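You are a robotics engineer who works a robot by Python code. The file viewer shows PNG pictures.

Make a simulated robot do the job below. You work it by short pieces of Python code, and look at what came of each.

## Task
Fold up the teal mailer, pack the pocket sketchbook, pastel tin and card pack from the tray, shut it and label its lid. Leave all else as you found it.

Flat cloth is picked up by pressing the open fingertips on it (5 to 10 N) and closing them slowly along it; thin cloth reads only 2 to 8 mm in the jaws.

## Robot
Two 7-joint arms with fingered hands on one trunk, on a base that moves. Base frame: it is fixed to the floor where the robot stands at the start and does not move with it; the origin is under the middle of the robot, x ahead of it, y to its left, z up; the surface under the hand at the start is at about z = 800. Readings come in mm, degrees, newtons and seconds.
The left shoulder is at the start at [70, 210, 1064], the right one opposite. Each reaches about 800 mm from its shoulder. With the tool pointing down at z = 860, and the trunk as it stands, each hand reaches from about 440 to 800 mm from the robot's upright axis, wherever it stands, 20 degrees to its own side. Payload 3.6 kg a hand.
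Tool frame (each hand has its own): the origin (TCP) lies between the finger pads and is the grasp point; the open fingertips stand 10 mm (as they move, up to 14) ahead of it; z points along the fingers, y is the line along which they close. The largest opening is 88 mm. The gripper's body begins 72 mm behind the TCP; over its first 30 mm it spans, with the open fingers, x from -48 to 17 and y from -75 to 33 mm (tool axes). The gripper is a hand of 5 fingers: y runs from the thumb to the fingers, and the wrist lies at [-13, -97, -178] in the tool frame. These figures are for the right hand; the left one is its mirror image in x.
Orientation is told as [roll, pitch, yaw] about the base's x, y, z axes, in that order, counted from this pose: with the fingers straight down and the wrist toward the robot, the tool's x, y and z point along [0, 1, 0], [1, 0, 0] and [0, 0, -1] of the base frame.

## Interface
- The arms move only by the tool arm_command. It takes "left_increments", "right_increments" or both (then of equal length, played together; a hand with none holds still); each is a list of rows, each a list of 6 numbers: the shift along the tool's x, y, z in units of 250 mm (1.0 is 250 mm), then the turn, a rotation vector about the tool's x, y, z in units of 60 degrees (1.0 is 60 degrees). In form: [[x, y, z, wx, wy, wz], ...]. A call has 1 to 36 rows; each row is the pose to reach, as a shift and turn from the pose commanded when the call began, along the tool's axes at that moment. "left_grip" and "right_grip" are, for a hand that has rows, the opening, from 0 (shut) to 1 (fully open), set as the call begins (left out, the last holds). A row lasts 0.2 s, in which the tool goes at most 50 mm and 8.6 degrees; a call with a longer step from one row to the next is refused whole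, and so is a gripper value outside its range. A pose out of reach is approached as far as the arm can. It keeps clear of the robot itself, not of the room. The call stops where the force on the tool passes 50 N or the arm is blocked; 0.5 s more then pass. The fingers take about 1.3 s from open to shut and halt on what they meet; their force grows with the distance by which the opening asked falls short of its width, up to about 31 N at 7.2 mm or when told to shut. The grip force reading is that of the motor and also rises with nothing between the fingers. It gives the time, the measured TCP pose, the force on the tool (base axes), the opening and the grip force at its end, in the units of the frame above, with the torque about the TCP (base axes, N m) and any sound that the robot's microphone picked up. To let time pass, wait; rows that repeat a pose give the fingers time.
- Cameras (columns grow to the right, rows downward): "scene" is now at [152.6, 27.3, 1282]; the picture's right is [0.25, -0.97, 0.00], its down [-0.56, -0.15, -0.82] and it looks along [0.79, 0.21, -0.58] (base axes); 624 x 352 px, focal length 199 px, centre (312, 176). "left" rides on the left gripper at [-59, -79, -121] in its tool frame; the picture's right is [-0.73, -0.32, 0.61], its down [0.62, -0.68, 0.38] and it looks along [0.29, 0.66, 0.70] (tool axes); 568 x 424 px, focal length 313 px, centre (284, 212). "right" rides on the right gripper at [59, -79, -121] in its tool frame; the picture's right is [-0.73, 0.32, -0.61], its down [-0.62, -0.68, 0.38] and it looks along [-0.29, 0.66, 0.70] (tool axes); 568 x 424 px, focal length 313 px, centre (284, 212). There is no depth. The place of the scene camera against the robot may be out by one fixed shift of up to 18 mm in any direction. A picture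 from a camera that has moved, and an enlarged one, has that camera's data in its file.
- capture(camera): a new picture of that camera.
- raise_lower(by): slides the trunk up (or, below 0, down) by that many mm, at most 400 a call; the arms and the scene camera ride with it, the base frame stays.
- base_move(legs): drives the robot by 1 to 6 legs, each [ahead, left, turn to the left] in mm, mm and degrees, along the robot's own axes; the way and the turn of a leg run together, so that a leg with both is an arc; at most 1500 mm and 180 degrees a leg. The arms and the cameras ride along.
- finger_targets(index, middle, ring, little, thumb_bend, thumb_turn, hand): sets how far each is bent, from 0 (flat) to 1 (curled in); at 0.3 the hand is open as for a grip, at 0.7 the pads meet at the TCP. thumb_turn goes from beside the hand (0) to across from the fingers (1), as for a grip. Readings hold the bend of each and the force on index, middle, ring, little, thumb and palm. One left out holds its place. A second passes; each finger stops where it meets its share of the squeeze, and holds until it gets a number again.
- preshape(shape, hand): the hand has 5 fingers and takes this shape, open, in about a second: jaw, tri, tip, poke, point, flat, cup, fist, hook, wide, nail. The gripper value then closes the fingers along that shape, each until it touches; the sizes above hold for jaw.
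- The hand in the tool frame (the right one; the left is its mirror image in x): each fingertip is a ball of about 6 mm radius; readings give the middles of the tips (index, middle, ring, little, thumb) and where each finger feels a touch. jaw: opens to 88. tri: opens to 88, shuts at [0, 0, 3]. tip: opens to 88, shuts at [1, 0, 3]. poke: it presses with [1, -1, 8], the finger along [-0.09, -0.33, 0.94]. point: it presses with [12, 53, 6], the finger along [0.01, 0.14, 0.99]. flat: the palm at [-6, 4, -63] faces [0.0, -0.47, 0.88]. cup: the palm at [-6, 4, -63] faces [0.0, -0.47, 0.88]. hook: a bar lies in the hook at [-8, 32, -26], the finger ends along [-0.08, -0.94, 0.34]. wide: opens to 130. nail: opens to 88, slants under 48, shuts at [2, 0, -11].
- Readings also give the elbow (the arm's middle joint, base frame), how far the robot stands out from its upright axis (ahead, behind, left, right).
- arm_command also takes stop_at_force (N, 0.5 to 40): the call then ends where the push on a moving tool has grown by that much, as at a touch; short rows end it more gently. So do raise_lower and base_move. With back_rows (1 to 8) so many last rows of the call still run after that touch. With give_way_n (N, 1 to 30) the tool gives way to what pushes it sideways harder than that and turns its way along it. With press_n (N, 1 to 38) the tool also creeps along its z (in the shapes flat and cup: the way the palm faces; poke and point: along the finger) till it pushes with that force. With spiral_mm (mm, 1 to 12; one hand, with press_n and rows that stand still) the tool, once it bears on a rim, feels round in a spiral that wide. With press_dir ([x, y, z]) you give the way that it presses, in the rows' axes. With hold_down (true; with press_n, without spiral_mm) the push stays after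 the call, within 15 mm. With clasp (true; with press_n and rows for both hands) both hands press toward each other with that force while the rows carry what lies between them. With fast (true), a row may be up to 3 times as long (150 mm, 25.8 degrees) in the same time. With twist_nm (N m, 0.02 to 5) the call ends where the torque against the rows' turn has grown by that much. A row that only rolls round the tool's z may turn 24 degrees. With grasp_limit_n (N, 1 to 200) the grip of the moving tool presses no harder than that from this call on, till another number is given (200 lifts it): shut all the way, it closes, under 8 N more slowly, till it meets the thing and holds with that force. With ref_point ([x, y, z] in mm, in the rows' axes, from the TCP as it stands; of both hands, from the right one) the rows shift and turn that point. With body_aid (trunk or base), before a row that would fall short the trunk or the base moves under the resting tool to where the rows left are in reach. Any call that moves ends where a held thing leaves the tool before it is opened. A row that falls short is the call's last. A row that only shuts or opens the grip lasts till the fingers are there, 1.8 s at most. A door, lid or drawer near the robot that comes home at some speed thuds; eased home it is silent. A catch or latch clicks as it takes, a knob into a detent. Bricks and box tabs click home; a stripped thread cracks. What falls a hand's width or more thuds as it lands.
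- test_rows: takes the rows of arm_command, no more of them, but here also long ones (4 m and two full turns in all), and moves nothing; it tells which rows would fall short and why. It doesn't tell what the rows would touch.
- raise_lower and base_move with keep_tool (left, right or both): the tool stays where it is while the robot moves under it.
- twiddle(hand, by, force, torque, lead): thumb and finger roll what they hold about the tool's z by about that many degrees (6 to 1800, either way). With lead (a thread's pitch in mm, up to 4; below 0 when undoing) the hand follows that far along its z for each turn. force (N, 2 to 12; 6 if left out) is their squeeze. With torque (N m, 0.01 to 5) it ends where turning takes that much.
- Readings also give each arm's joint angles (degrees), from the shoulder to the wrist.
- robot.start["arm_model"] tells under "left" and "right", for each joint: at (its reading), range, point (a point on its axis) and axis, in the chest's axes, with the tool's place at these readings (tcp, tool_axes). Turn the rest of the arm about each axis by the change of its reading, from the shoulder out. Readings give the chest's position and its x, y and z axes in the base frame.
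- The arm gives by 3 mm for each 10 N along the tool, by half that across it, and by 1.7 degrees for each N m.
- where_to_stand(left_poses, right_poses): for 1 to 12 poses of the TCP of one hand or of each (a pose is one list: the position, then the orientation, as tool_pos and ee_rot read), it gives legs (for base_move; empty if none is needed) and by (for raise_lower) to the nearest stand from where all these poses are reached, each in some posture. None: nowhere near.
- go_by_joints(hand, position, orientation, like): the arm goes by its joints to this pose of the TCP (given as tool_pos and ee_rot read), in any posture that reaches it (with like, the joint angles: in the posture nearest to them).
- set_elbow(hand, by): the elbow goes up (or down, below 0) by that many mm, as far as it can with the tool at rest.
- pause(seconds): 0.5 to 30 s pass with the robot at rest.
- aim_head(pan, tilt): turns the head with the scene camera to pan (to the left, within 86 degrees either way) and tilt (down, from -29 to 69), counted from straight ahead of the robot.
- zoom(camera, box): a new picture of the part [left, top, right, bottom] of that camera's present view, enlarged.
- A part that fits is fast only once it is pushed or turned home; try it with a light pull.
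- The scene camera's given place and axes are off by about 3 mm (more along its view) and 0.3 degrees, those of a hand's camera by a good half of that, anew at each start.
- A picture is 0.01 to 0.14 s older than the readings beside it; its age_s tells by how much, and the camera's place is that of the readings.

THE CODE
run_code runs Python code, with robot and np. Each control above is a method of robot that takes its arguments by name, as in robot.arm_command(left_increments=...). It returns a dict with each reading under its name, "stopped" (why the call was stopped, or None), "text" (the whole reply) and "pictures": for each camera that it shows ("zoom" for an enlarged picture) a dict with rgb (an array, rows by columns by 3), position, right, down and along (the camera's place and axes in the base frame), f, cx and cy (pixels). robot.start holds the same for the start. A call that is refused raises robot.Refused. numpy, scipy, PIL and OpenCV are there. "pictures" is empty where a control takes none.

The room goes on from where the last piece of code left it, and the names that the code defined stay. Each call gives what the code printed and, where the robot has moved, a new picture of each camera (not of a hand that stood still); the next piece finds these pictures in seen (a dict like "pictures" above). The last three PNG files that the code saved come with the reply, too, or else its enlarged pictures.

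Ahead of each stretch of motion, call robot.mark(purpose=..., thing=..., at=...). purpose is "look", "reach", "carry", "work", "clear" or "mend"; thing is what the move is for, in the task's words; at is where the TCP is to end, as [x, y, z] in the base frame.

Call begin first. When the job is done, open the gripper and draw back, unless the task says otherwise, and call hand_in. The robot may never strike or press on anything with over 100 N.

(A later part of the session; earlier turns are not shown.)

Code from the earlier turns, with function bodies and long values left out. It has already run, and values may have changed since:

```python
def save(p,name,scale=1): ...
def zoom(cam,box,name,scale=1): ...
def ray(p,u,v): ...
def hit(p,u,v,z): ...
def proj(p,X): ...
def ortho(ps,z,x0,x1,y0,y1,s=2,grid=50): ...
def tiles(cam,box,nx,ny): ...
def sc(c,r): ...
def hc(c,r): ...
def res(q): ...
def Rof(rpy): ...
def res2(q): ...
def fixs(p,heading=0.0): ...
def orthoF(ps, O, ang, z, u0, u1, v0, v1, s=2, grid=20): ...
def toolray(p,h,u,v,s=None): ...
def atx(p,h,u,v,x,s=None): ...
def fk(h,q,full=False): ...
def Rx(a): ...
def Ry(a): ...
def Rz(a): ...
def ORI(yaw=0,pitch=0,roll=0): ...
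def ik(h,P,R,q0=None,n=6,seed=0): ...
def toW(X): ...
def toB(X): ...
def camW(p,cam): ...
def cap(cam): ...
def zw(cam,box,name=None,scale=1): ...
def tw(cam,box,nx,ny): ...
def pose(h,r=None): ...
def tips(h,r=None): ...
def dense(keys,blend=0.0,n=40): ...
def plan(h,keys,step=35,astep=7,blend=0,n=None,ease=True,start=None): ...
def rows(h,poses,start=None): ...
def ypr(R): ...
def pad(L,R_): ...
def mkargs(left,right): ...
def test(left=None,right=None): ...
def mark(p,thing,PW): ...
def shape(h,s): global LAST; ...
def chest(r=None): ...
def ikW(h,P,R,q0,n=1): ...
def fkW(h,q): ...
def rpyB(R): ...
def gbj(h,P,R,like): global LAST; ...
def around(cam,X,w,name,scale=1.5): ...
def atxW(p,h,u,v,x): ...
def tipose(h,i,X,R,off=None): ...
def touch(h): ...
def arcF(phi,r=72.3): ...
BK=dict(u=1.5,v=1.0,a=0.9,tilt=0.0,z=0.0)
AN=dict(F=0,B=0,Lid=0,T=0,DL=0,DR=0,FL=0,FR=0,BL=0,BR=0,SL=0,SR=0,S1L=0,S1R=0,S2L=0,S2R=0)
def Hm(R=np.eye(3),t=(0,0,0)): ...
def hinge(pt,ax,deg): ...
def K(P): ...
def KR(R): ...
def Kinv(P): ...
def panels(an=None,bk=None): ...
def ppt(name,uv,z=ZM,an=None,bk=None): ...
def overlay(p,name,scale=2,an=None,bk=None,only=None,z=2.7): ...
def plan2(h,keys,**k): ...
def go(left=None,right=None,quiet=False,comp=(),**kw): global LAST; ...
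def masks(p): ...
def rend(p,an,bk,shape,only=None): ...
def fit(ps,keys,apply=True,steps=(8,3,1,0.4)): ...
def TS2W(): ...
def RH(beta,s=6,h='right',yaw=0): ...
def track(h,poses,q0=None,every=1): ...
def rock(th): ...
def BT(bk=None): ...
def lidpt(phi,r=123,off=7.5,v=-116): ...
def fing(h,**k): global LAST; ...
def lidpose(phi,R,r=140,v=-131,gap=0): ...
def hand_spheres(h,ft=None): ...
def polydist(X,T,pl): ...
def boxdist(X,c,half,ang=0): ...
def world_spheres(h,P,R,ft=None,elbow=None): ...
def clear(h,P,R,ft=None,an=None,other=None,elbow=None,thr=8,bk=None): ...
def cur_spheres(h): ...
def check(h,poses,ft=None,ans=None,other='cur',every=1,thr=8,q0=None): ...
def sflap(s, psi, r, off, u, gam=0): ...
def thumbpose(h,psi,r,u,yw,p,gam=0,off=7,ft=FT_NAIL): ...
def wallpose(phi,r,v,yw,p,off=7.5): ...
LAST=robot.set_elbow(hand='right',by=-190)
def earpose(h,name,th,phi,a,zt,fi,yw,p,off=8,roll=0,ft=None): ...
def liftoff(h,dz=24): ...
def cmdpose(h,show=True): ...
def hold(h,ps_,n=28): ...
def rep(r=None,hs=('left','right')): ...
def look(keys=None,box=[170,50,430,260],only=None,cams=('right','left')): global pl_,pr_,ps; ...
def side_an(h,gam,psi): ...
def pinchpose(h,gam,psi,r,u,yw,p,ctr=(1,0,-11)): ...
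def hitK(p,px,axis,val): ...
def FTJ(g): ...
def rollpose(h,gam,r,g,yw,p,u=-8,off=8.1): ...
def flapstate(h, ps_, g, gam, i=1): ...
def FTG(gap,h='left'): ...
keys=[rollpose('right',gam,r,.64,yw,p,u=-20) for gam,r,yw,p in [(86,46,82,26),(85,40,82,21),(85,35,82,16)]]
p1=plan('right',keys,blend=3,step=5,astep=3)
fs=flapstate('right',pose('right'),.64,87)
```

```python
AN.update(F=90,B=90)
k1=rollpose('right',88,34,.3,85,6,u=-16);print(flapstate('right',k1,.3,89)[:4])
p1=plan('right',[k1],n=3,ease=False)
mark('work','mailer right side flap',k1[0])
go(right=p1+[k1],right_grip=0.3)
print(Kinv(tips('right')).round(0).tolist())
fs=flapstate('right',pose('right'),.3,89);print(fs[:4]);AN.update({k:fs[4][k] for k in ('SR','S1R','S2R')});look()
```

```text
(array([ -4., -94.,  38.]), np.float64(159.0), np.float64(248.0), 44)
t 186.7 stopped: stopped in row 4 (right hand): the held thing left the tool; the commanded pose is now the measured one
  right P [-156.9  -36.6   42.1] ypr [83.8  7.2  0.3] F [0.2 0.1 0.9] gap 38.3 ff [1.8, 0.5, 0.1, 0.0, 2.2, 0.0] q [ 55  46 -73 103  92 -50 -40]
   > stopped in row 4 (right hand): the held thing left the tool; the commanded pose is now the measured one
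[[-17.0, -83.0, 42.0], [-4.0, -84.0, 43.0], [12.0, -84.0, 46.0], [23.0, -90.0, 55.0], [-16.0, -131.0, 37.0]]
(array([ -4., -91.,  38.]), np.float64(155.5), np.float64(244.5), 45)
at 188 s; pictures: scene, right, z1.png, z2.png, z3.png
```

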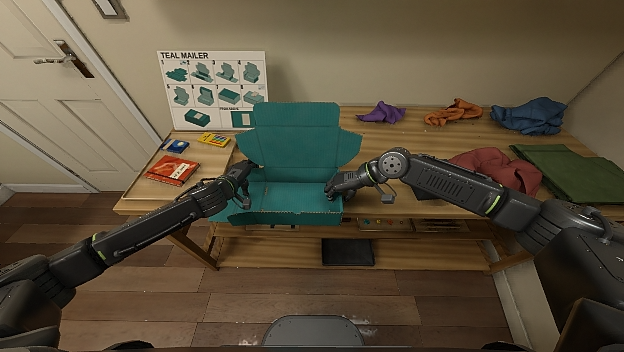

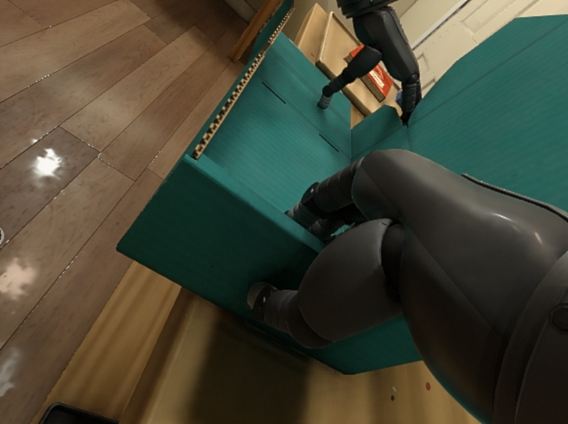

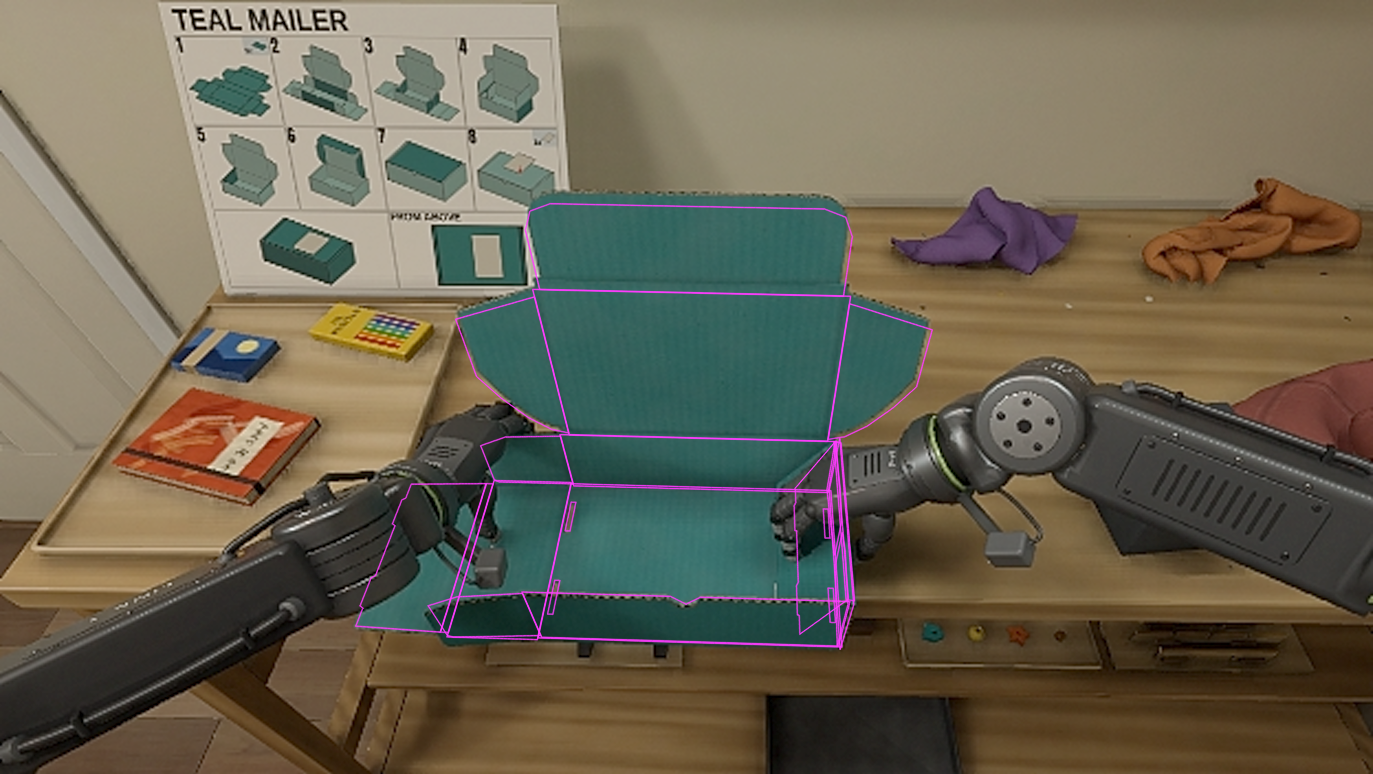

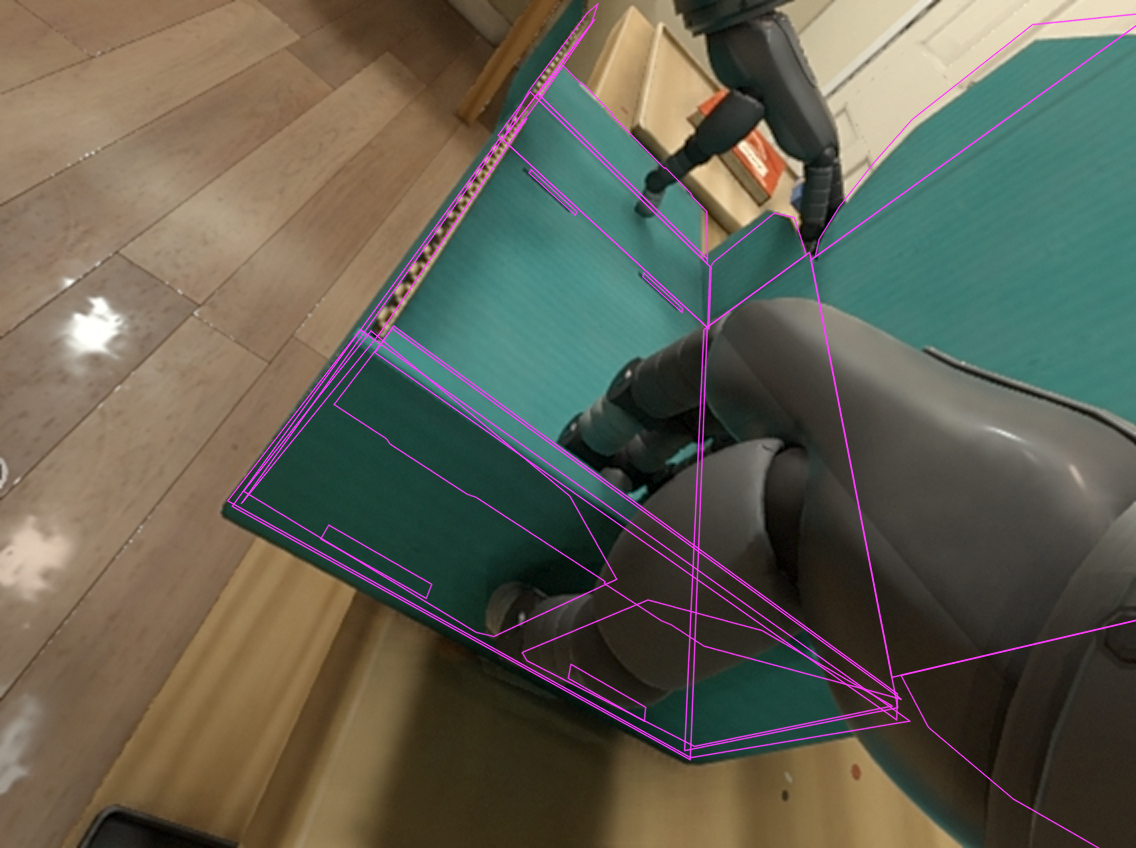

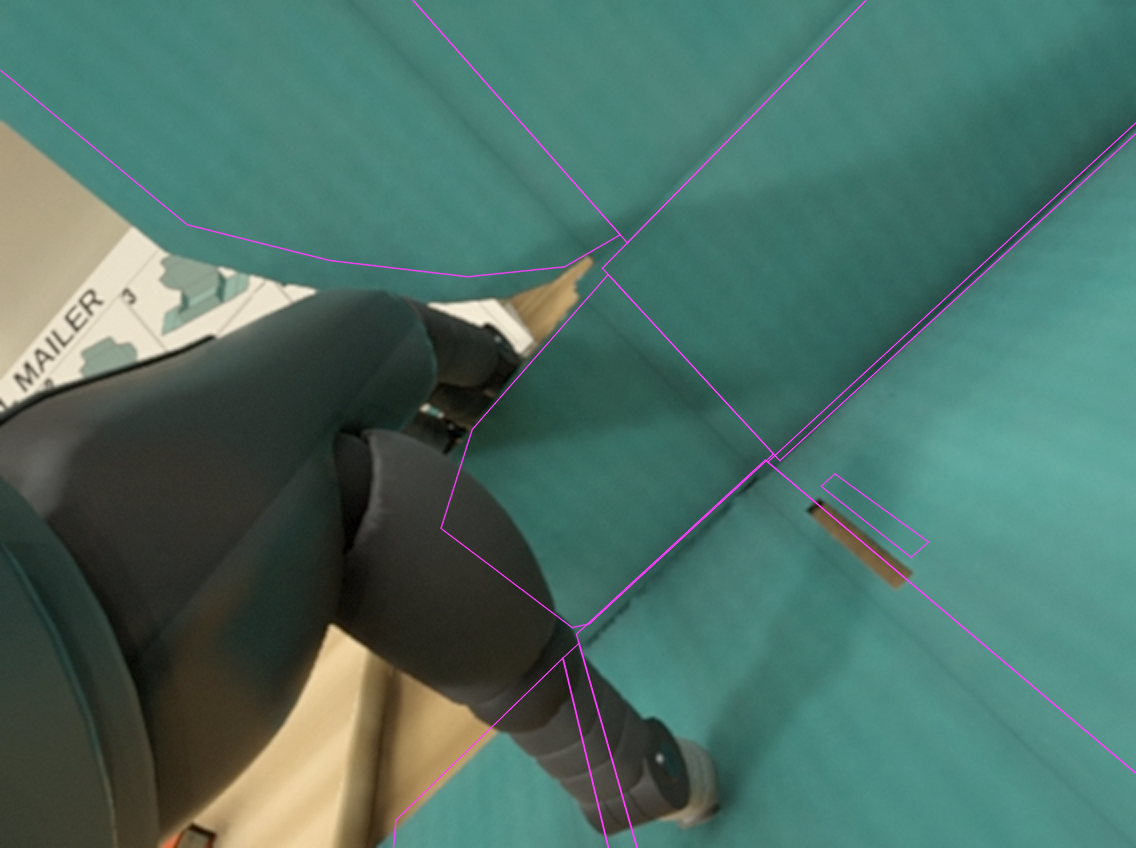

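```python
BK.update(v=76)
k2=(K([-16,-119.5,35]),KR(ORI(86,2)))
p1=plan('right',[k2],n=3,ease=False)
go(right=p1+[k2]*4,right_grip=0.0)
print(Kinv(tips('right')).round(0).tolist());rep(hs=['left'])
AN.update(SR=90,S1R=90,S2R=90);look()
```

```text
t 189.9 stopped: None
  right P [-156.9  -41.9   39.3] ypr [84.7  2.4 -0.5] F [ 0.8  2.2 11. ] gap 19.2 ff [15.9, 8.6, 2.5, 2.6, 25.3, 0.1] q [ 57  45 -74 103  88 -53 -37]
[[-18.0, -100.0, 37.0], [-4.0, -100.0, 38.0], [9.0, -101.0, 41.0], [23.0, -104.0, 51.0], [-16.0, -128.0, 39.0]]
t 189.9 stopped: None
  left P [-72.9 240.3  32. ] ypr [-11.5  24.6  -0.2] F [-0.2 -0.3 -0.4] gap 78.5 ff [0.0, 0.1, 0.0, 0.1, 0.9, 0.1] q [ 30  55 -56 111   2 -40  64]
at 190 s; pictures: scene, right, z1.png, z2.png, z3.png
```

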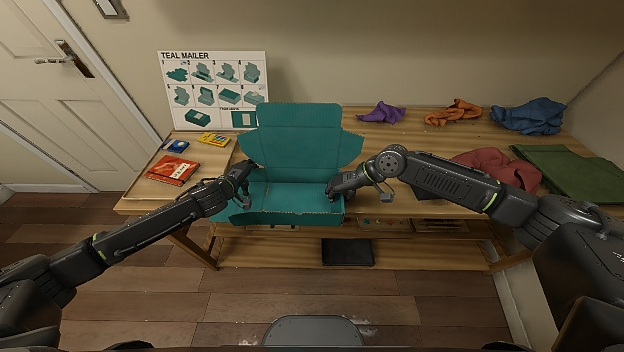

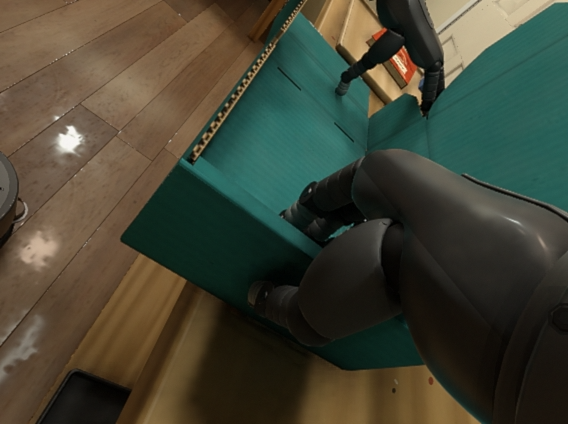

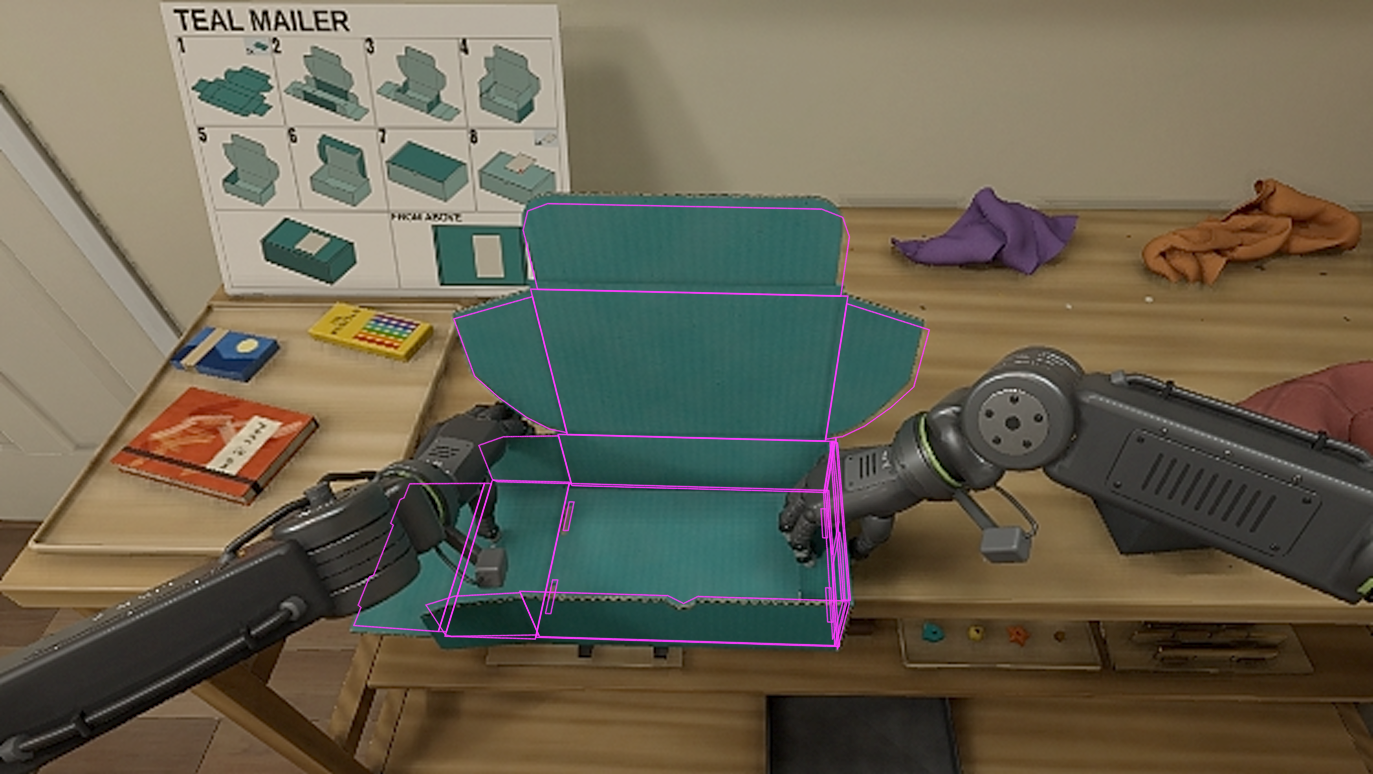

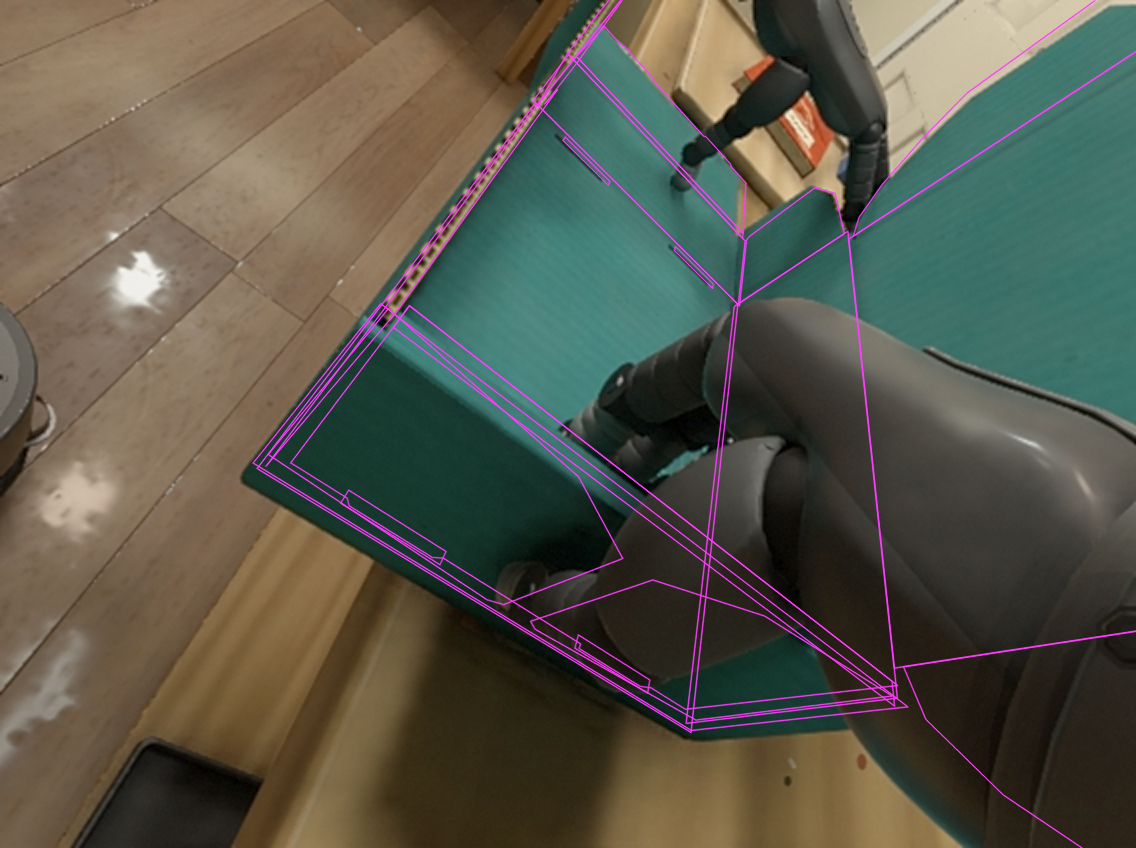

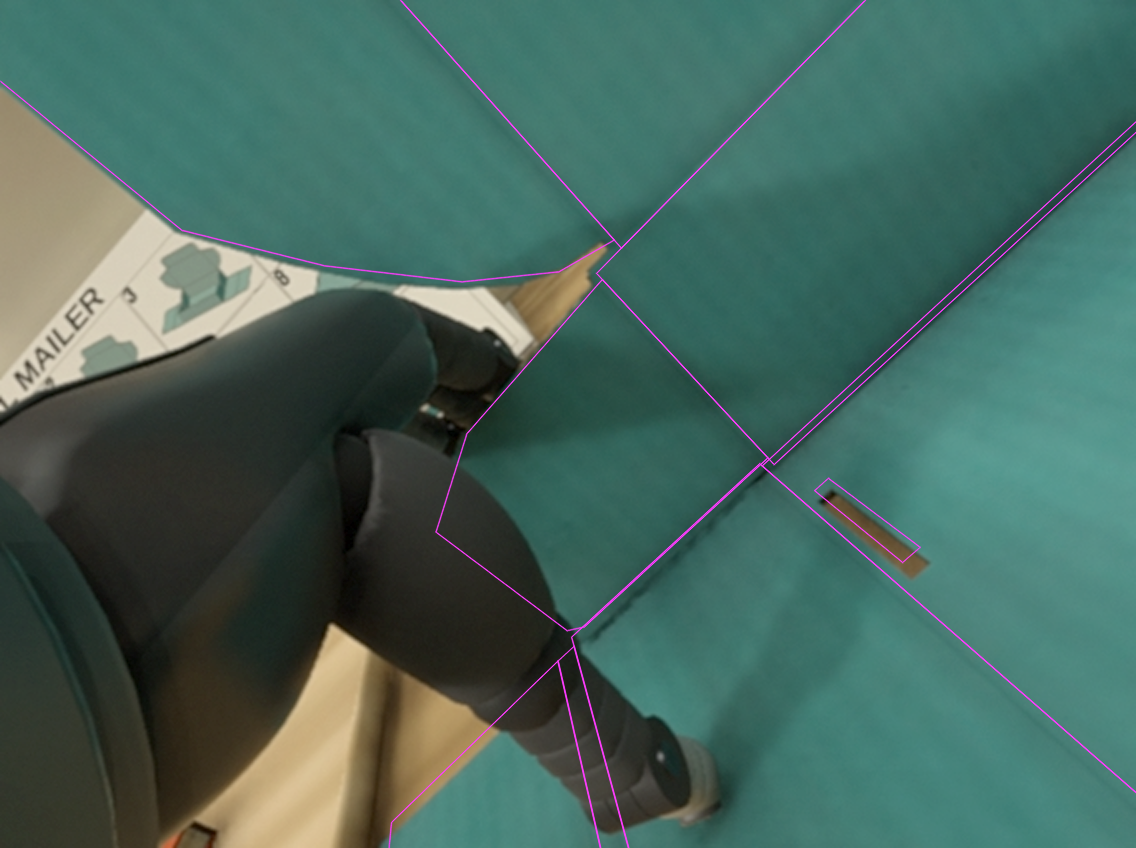

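```python
around('scene',K([-10,-105,35]),75,'z1.png')
around('right',K([-60,-118,70]),45,'z2.png')
print(LAST['right_touch'],LAST['right_fingertips'],LAST['right_bend'])
print(LAST['text'])
```

```text
[[5.6, 14.7, 4.3], [-10.0, 16.4, 4.8], [-22.4, 14.9, -0.4], [-36.1, 13.5, -8.7], [0.9, -7.0, 0.7]] [[5.4, 17.6, 3.0], [-9.4, 18.7, 2.2], [-22.4, 18.8, -0.5], [-35.9, 17.7, -10.2], [1.0, -10.2, 0.1]] [0.6, 0.59, 0.59, 0.62, 0.63, 1.0]
clock: 189.9
left_tool_pos: [616.2, 437.8, 832.0]
left_ee_rot: [-0.2, -24.6, -26.1]
left_wrist_force: [-0.3, -0.2, -0.4]
left_mean force: [-0.02, -0.31, 1.15]
left_wrist_torque: [0.05, 0.02, -0.01]
left_finger_gap: 78.5
left_finger_force: 0.5
left_shape: fingers
left_bend: [0.39, 0.36, 0.34, 0.29, 0.09, 0.98]
left_finger forces: [0.0, 0.1, 0.0, 0.1, 0.9, 0.1]
left_fingertips: [[-5.4, 39.9, 2.9], [8.4, 42.1, 3.0], [23.1, 45.9, -0.2], [35.5, 48.9, -17.7], [1.2, -52.9, -0.8]]
left_touch: [-, -, -, -, [-1.8, -59.2, 3.5]]
left_joint angles: [29.8, 55.1, -56.3, 111.2, 1.5, -40.3, 64.4]
left_elbow: [320.1, 764.9, 1004.9]
right_tool_pos: [463.8, 185.9, 839.3]
right_ee_rot: [-0.5, -2.4, 70.1]
right_wrist_force: [1.3, 1.9, 11.0]
right_mean force: [1.35, 2.91, 9.51]
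right_wrist_torque: [0.18, -0.16, 0.11]
right_finger_gap: 19.2
right_finger_force: 30.9
right_shape: jaw
right_bend: [0.6, 0.59, 0.59, 0.62, 0.63, 1.0]
right_finger forces: [15.9, 8.6, 2.5, 2.6, 25.3, 0.1]
right_fingertips: [[5.4, 17.6, 3.0], [-9.4, 18.7, 2.2], [-22.4, 18.8, -0.5], [-35.9, 17.7, -10.2], [1.0, -10.2, 0.1]]
right_touch: [[5.6, 14.7, 4.3], [-10.0, 16.4, 4.8], [-22.4, 14.9, -0.4], [-36.1, 13.5, -8.7], [0.9, -7.0, 0.7]]
right_joint angles: [57.0, 45.0, -74.5, 102.8, 88.0, -52.7, -37.0]
right_elbow: [203.2, -91.1, 1044.2]
right joints allow a turn about the tool's z of: [80.0, -140.0]
trunk travel left (down, up): [-701.0, 239.0]
robot x, y, heading: [32.6, 376.0, -14.0]
stands out: [601.0, 267.0, 525.0, 478.0]
chest position: [36.7, 374.3, 1165.4]
chest axes: [[0.9702, -0.2424, -0.0015], [0.2424, 0.9702, -0.0008], [0.0017, 0.0004, 1.0]]
head pan, tilt: [0.0, 50.0]
at 190 s; pictures: z1.png, z2.png
```

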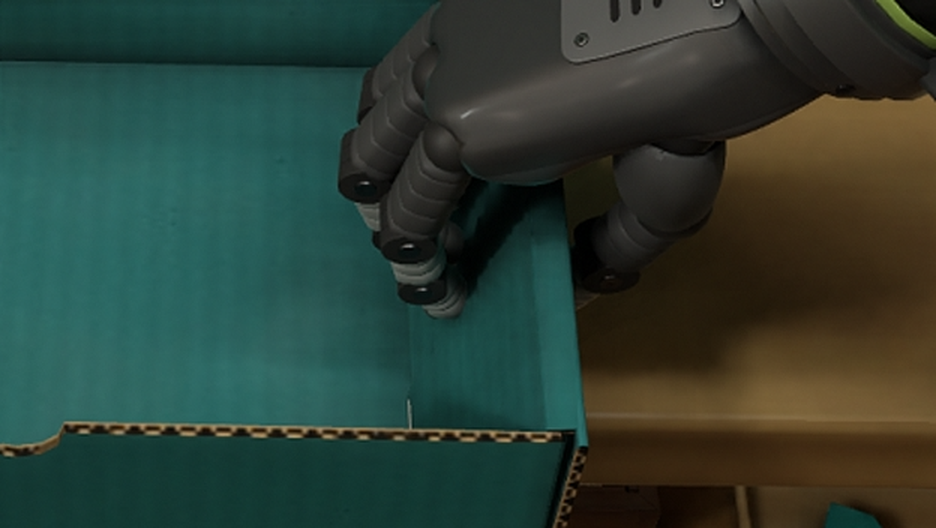

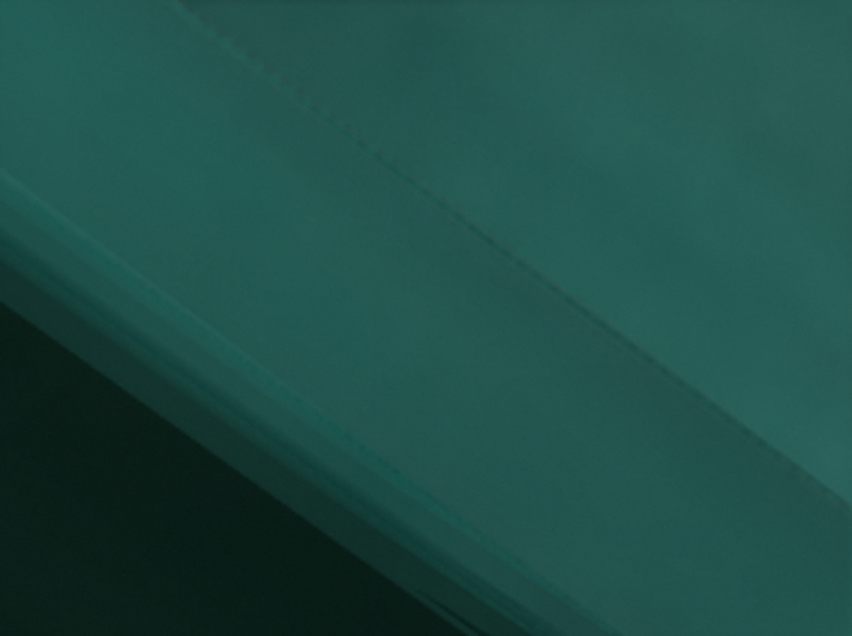

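```python
k3=(K([-15,-110.5,23]),KR(ORI(86,0)))
print(clear('right',*k3,FTG(30,'right'),dict(AN,S1R=82,S2R=82),thr=4))
P,R=pose('right')
go(right=[(P+[0,2,0],R)]+plan('right',[k3],n=3,ease=False,start=(P+[0,3,0],R)),right_grip=31/88,comp=['right'])
print(Kinv(tips('right')).round(0).tolist(),LAST['right_touch'])
look()
```

```text
['FR-tip4 1', 'FR-th 2', 'SR-th -3', 'SR-tip4 1', 'S2R-th 2', 'S2R-tip2 2', 'S2R-tip1 2']
cmd offset right [-1.6 -1.5 -4.4]
t 191.3 stopped: None
  right P [-156.   -33.7   25.1] ypr [84.9 -0.2  0.2] F [-0.1 -0.5  1.9] gap 33.0 ff [0.5, 0.1, 1.4, 0.0, 2.1, 0.0] q [ 57  42 -76 101  85 -54 -35]
[[-18.0, -87.0, 22.0], [-3.0, -86.0, 21.0], [11.0, -88.0, 26.0], [22.0, -92.0, 35.0], [-15.0, -129.0, 23.0]] [[5.5, 17.9, 4.8], None, [-23.2, 19.4, 2.2], None, [1.5, -14.1, 2.2]]
at 192 s; pictures: scene, right, z1.png, z2.png, z3.png
```

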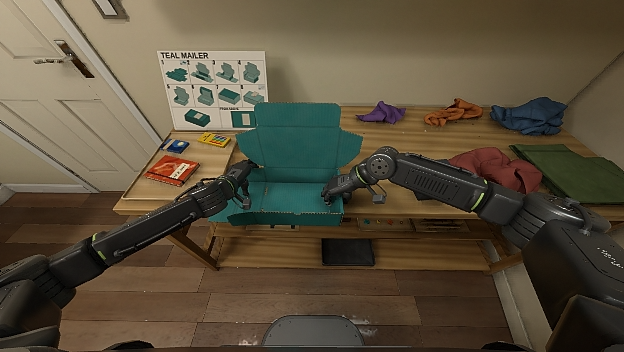

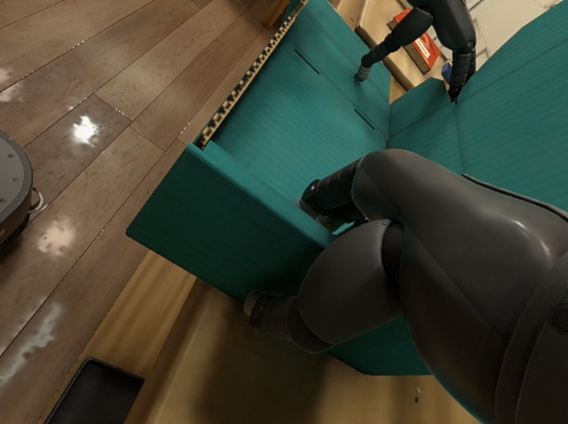

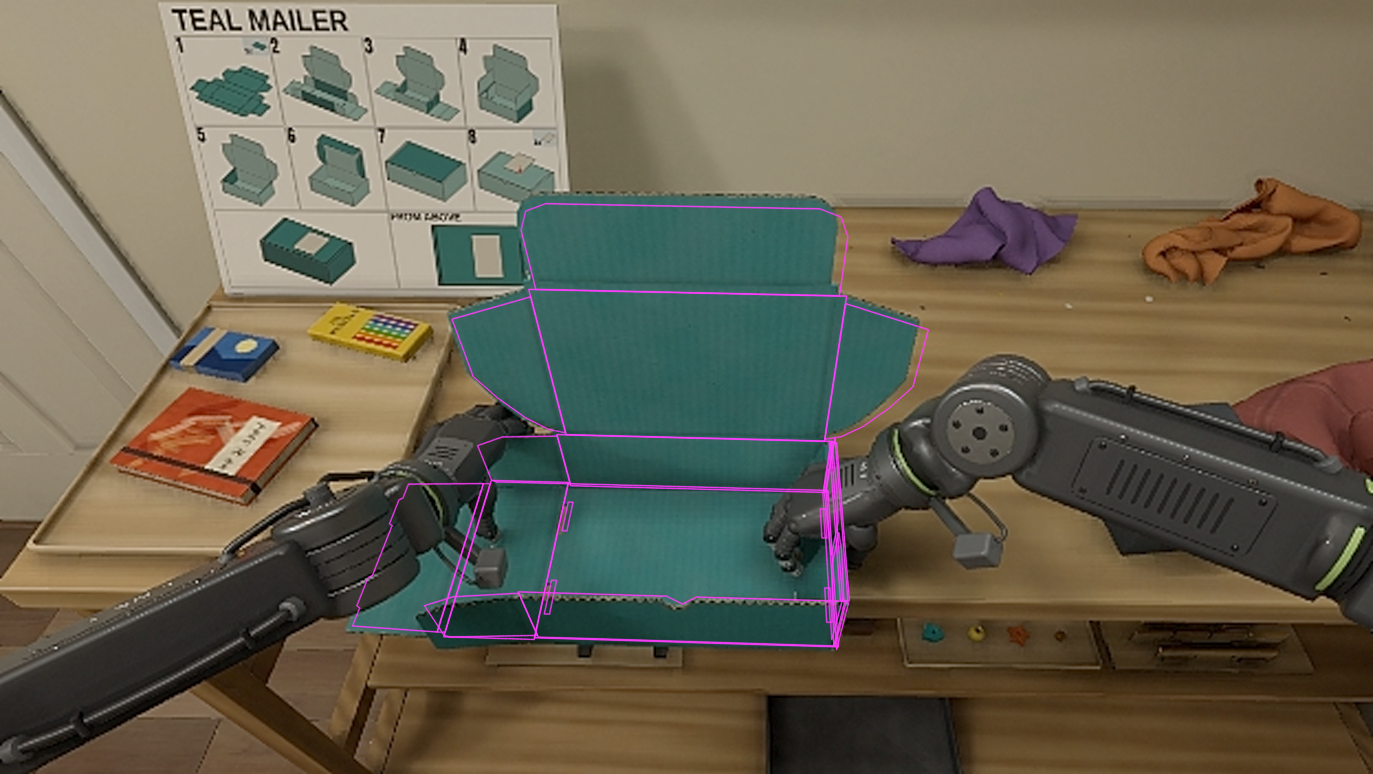

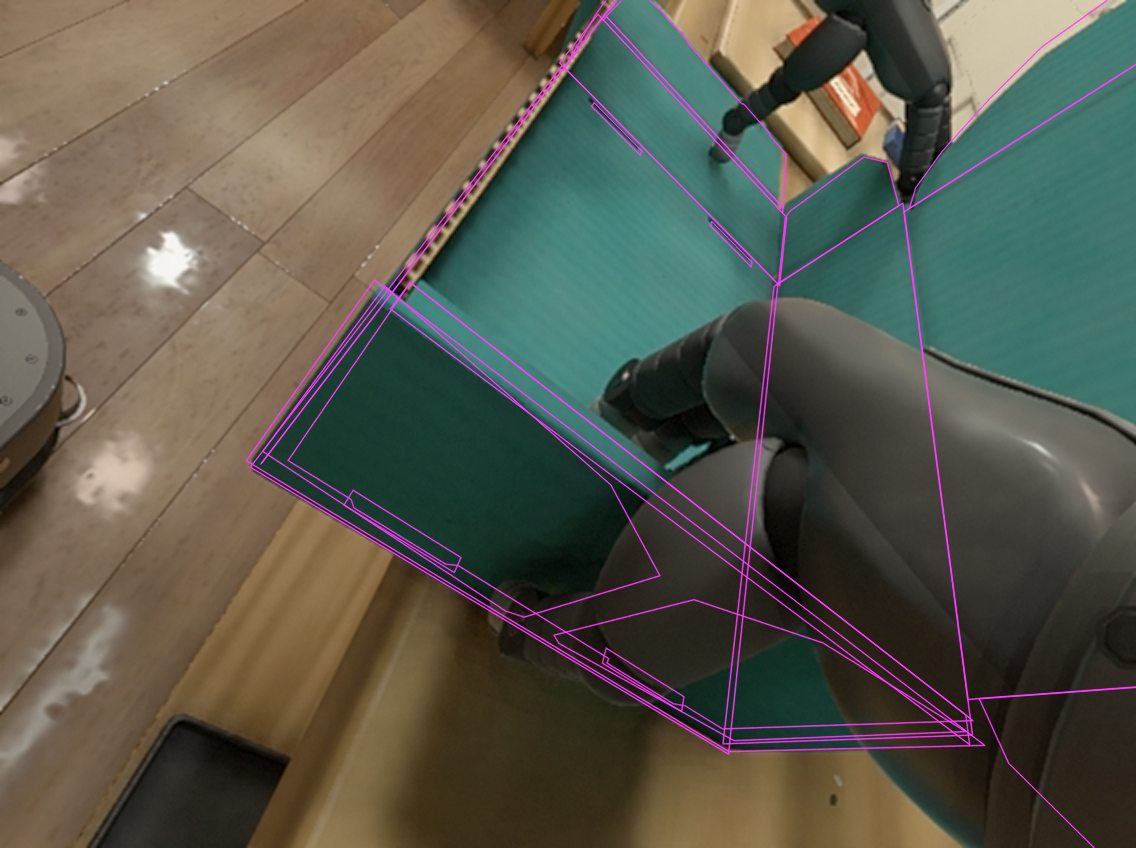

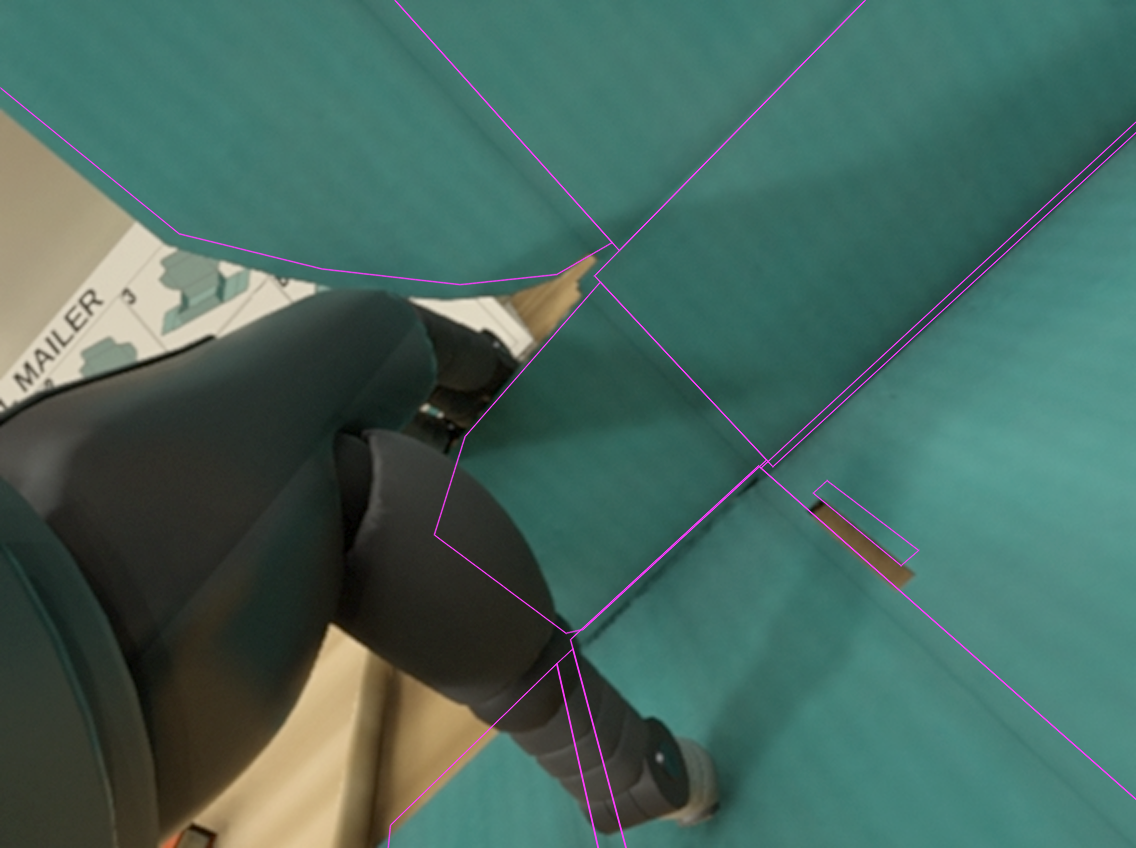

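```python
P,R=pose('right');k4=(P+KR(np.eye(3))@np.array([0,-11,1.5]),KR(ORI(86,2)))
go(right=plan('right',[k4],n=2,ease=False)+[k4]*5,right_grip=0.0)
print(Kinv(tips('right')).round(0).tolist(),LAST['right_touch'])
look(['u','v','a','F','B']);around('scene',K([-10,-105,35]),75,'z3.png')
```

```text
t 193.6 stopped: None
  right P [-158.7  -44.3   24.4] ypr [85.2  1.9  0.2] F [-1.2 -0.  -0.6] gap 12.3 ff [13.6, 6.3, 1.9, 2.7, 24.6, 0.1] q [ 56  44 -75 101  88 -53 -39]
[[-16.0, -110.0, 22.0], [-5.0, -108.0, 23.0], [7.0, -107.0, 27.0], [22.0, -108.0, 35.0], [-15.0, -124.0, 25.0]] [[1.4, 8.3, 2.4], [-10.8, 8.5, 2.3], [-23.4, 9.9, -1.0], [-36.7, 11.6, -11.6], [-0.6, -1.4, -0.2]]
fit {'u': -140.3, 'v': 82.3, 'a': -0.0, 'F': 102.0, 'B': 86.7} cost 19001
at 194 s; pictures: scene, right, z1.png, z2.png, z3.png
```

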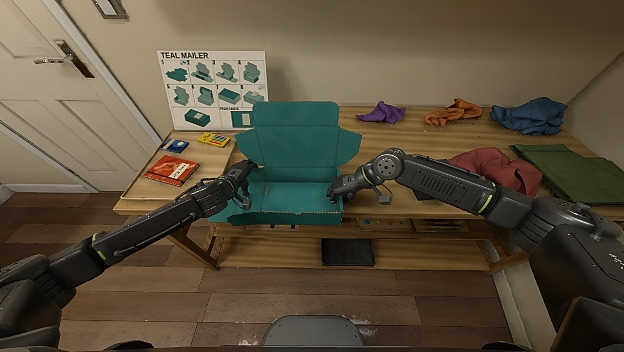

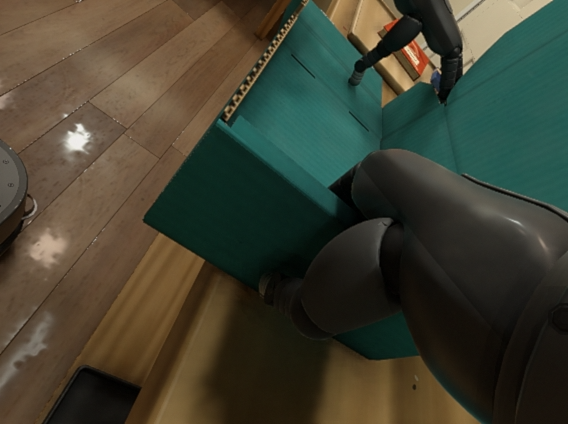

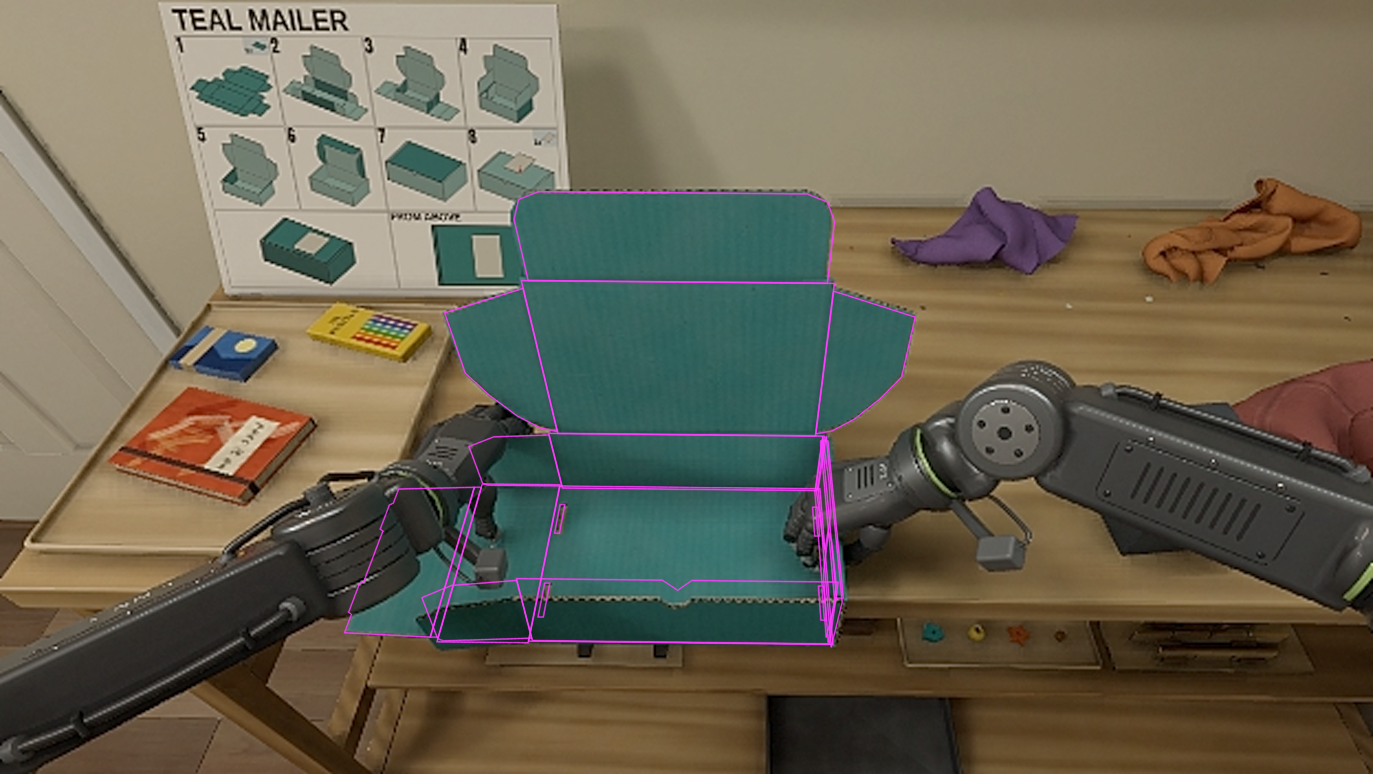

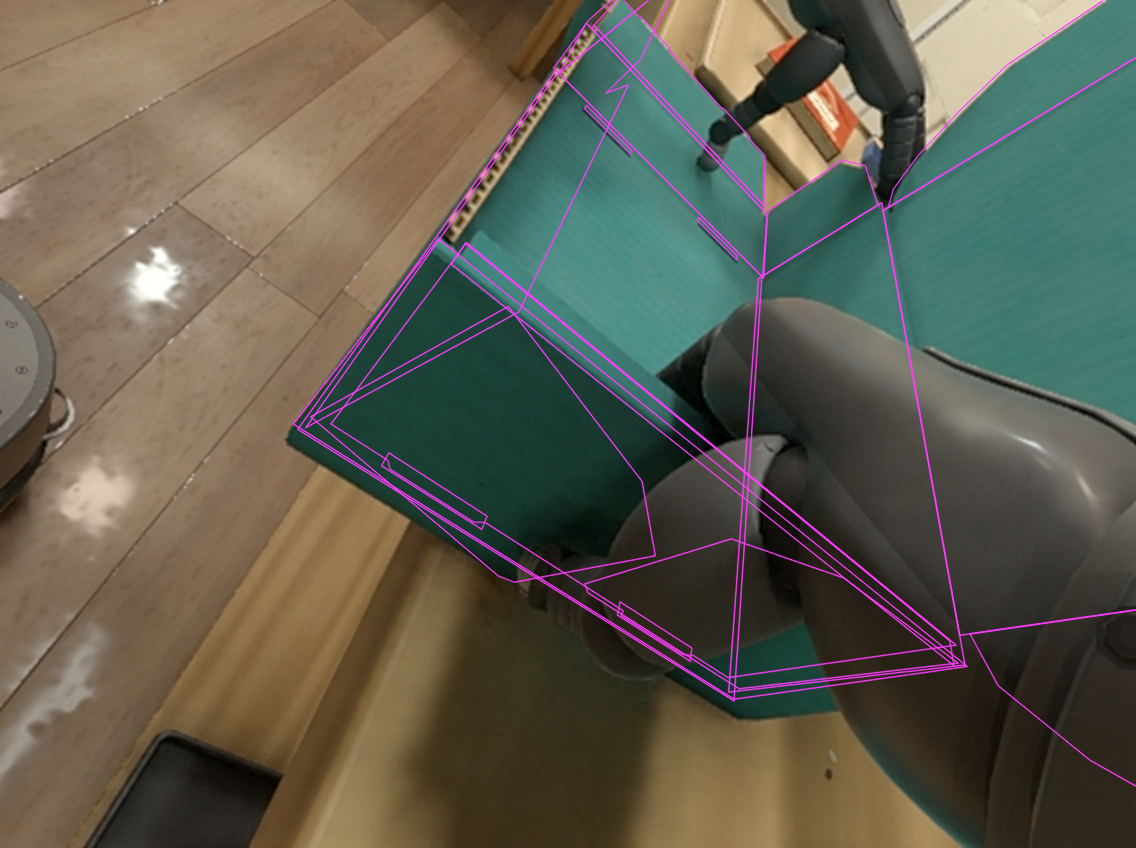

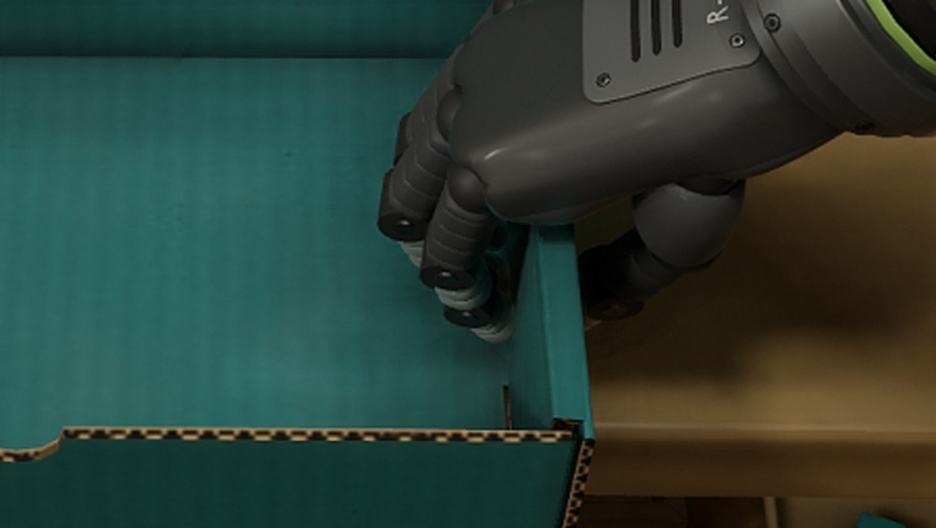

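```python
print([l for l in LAST['text'].split('\n') if not l.startswith(('left_','right_'))]);print(list(LAST.keys()))
BK.update(v=80.5,a=-0.3);AN.update(F=89,B=87)
around('scene',K([-40,-116,10]),28,'z1.png')
around('right',K([-72,-119,74]),18,'z2.png')
around('scene',K([-75,-119,74]),22,'z3.png')
```

```text
['clock: 193.6', "right joints allow a turn about the tool's z of: [80.0, -140.0]", 'trunk travel left (down, up): [-701.0, 239.0]', 'robot x, y, heading: [32.6, 376.0, -14.0]', 'stands out: [601.0, 267.0, 525.0, 475.0]', 'chest position: [37.6, 372.3, 1165.4]', 'chest axes: [[0.9702, -0.2424, -0.0024], [0.2424, 0.9702, -0.0002], [0.0024, -0.0004, 1.0]]', 'head pan, tilt: [0.0, 50.0]']
['stopped', 'text', 'clock', 'left_tool_pos', 'left_ee_rot', 'left_wrist_force', 'left_mean force', 'left_wrist_torque', 'left_finger_gap', 'left_finger_force', 'left_shape', 'left_bend', 'left_finger forces', 'left_fingertips', 'left_touch', 'left_joint angles', 'left_elbow', 'right_tool_pos', 'right_ee_rot', 'right_wrist_force', 'right_mean force', 'right_wrist_torque', 'right_finger_gap', 'right_finger_force', 'right_shape', 'right_bend', 'right_finger forces', 'right_fingertips', 'right_touch', 'right_joint angles', 'right_elbow', "right joints allow a turn about the tool's z of", 'trunk travel left (down, up)', 'robot x, y, heading', 'stands out', 'chest position', 'chest axes', 'head pan, tilt', 'pictures']
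at 194 s; pictures: z1.png, z2.png, z3.png
```

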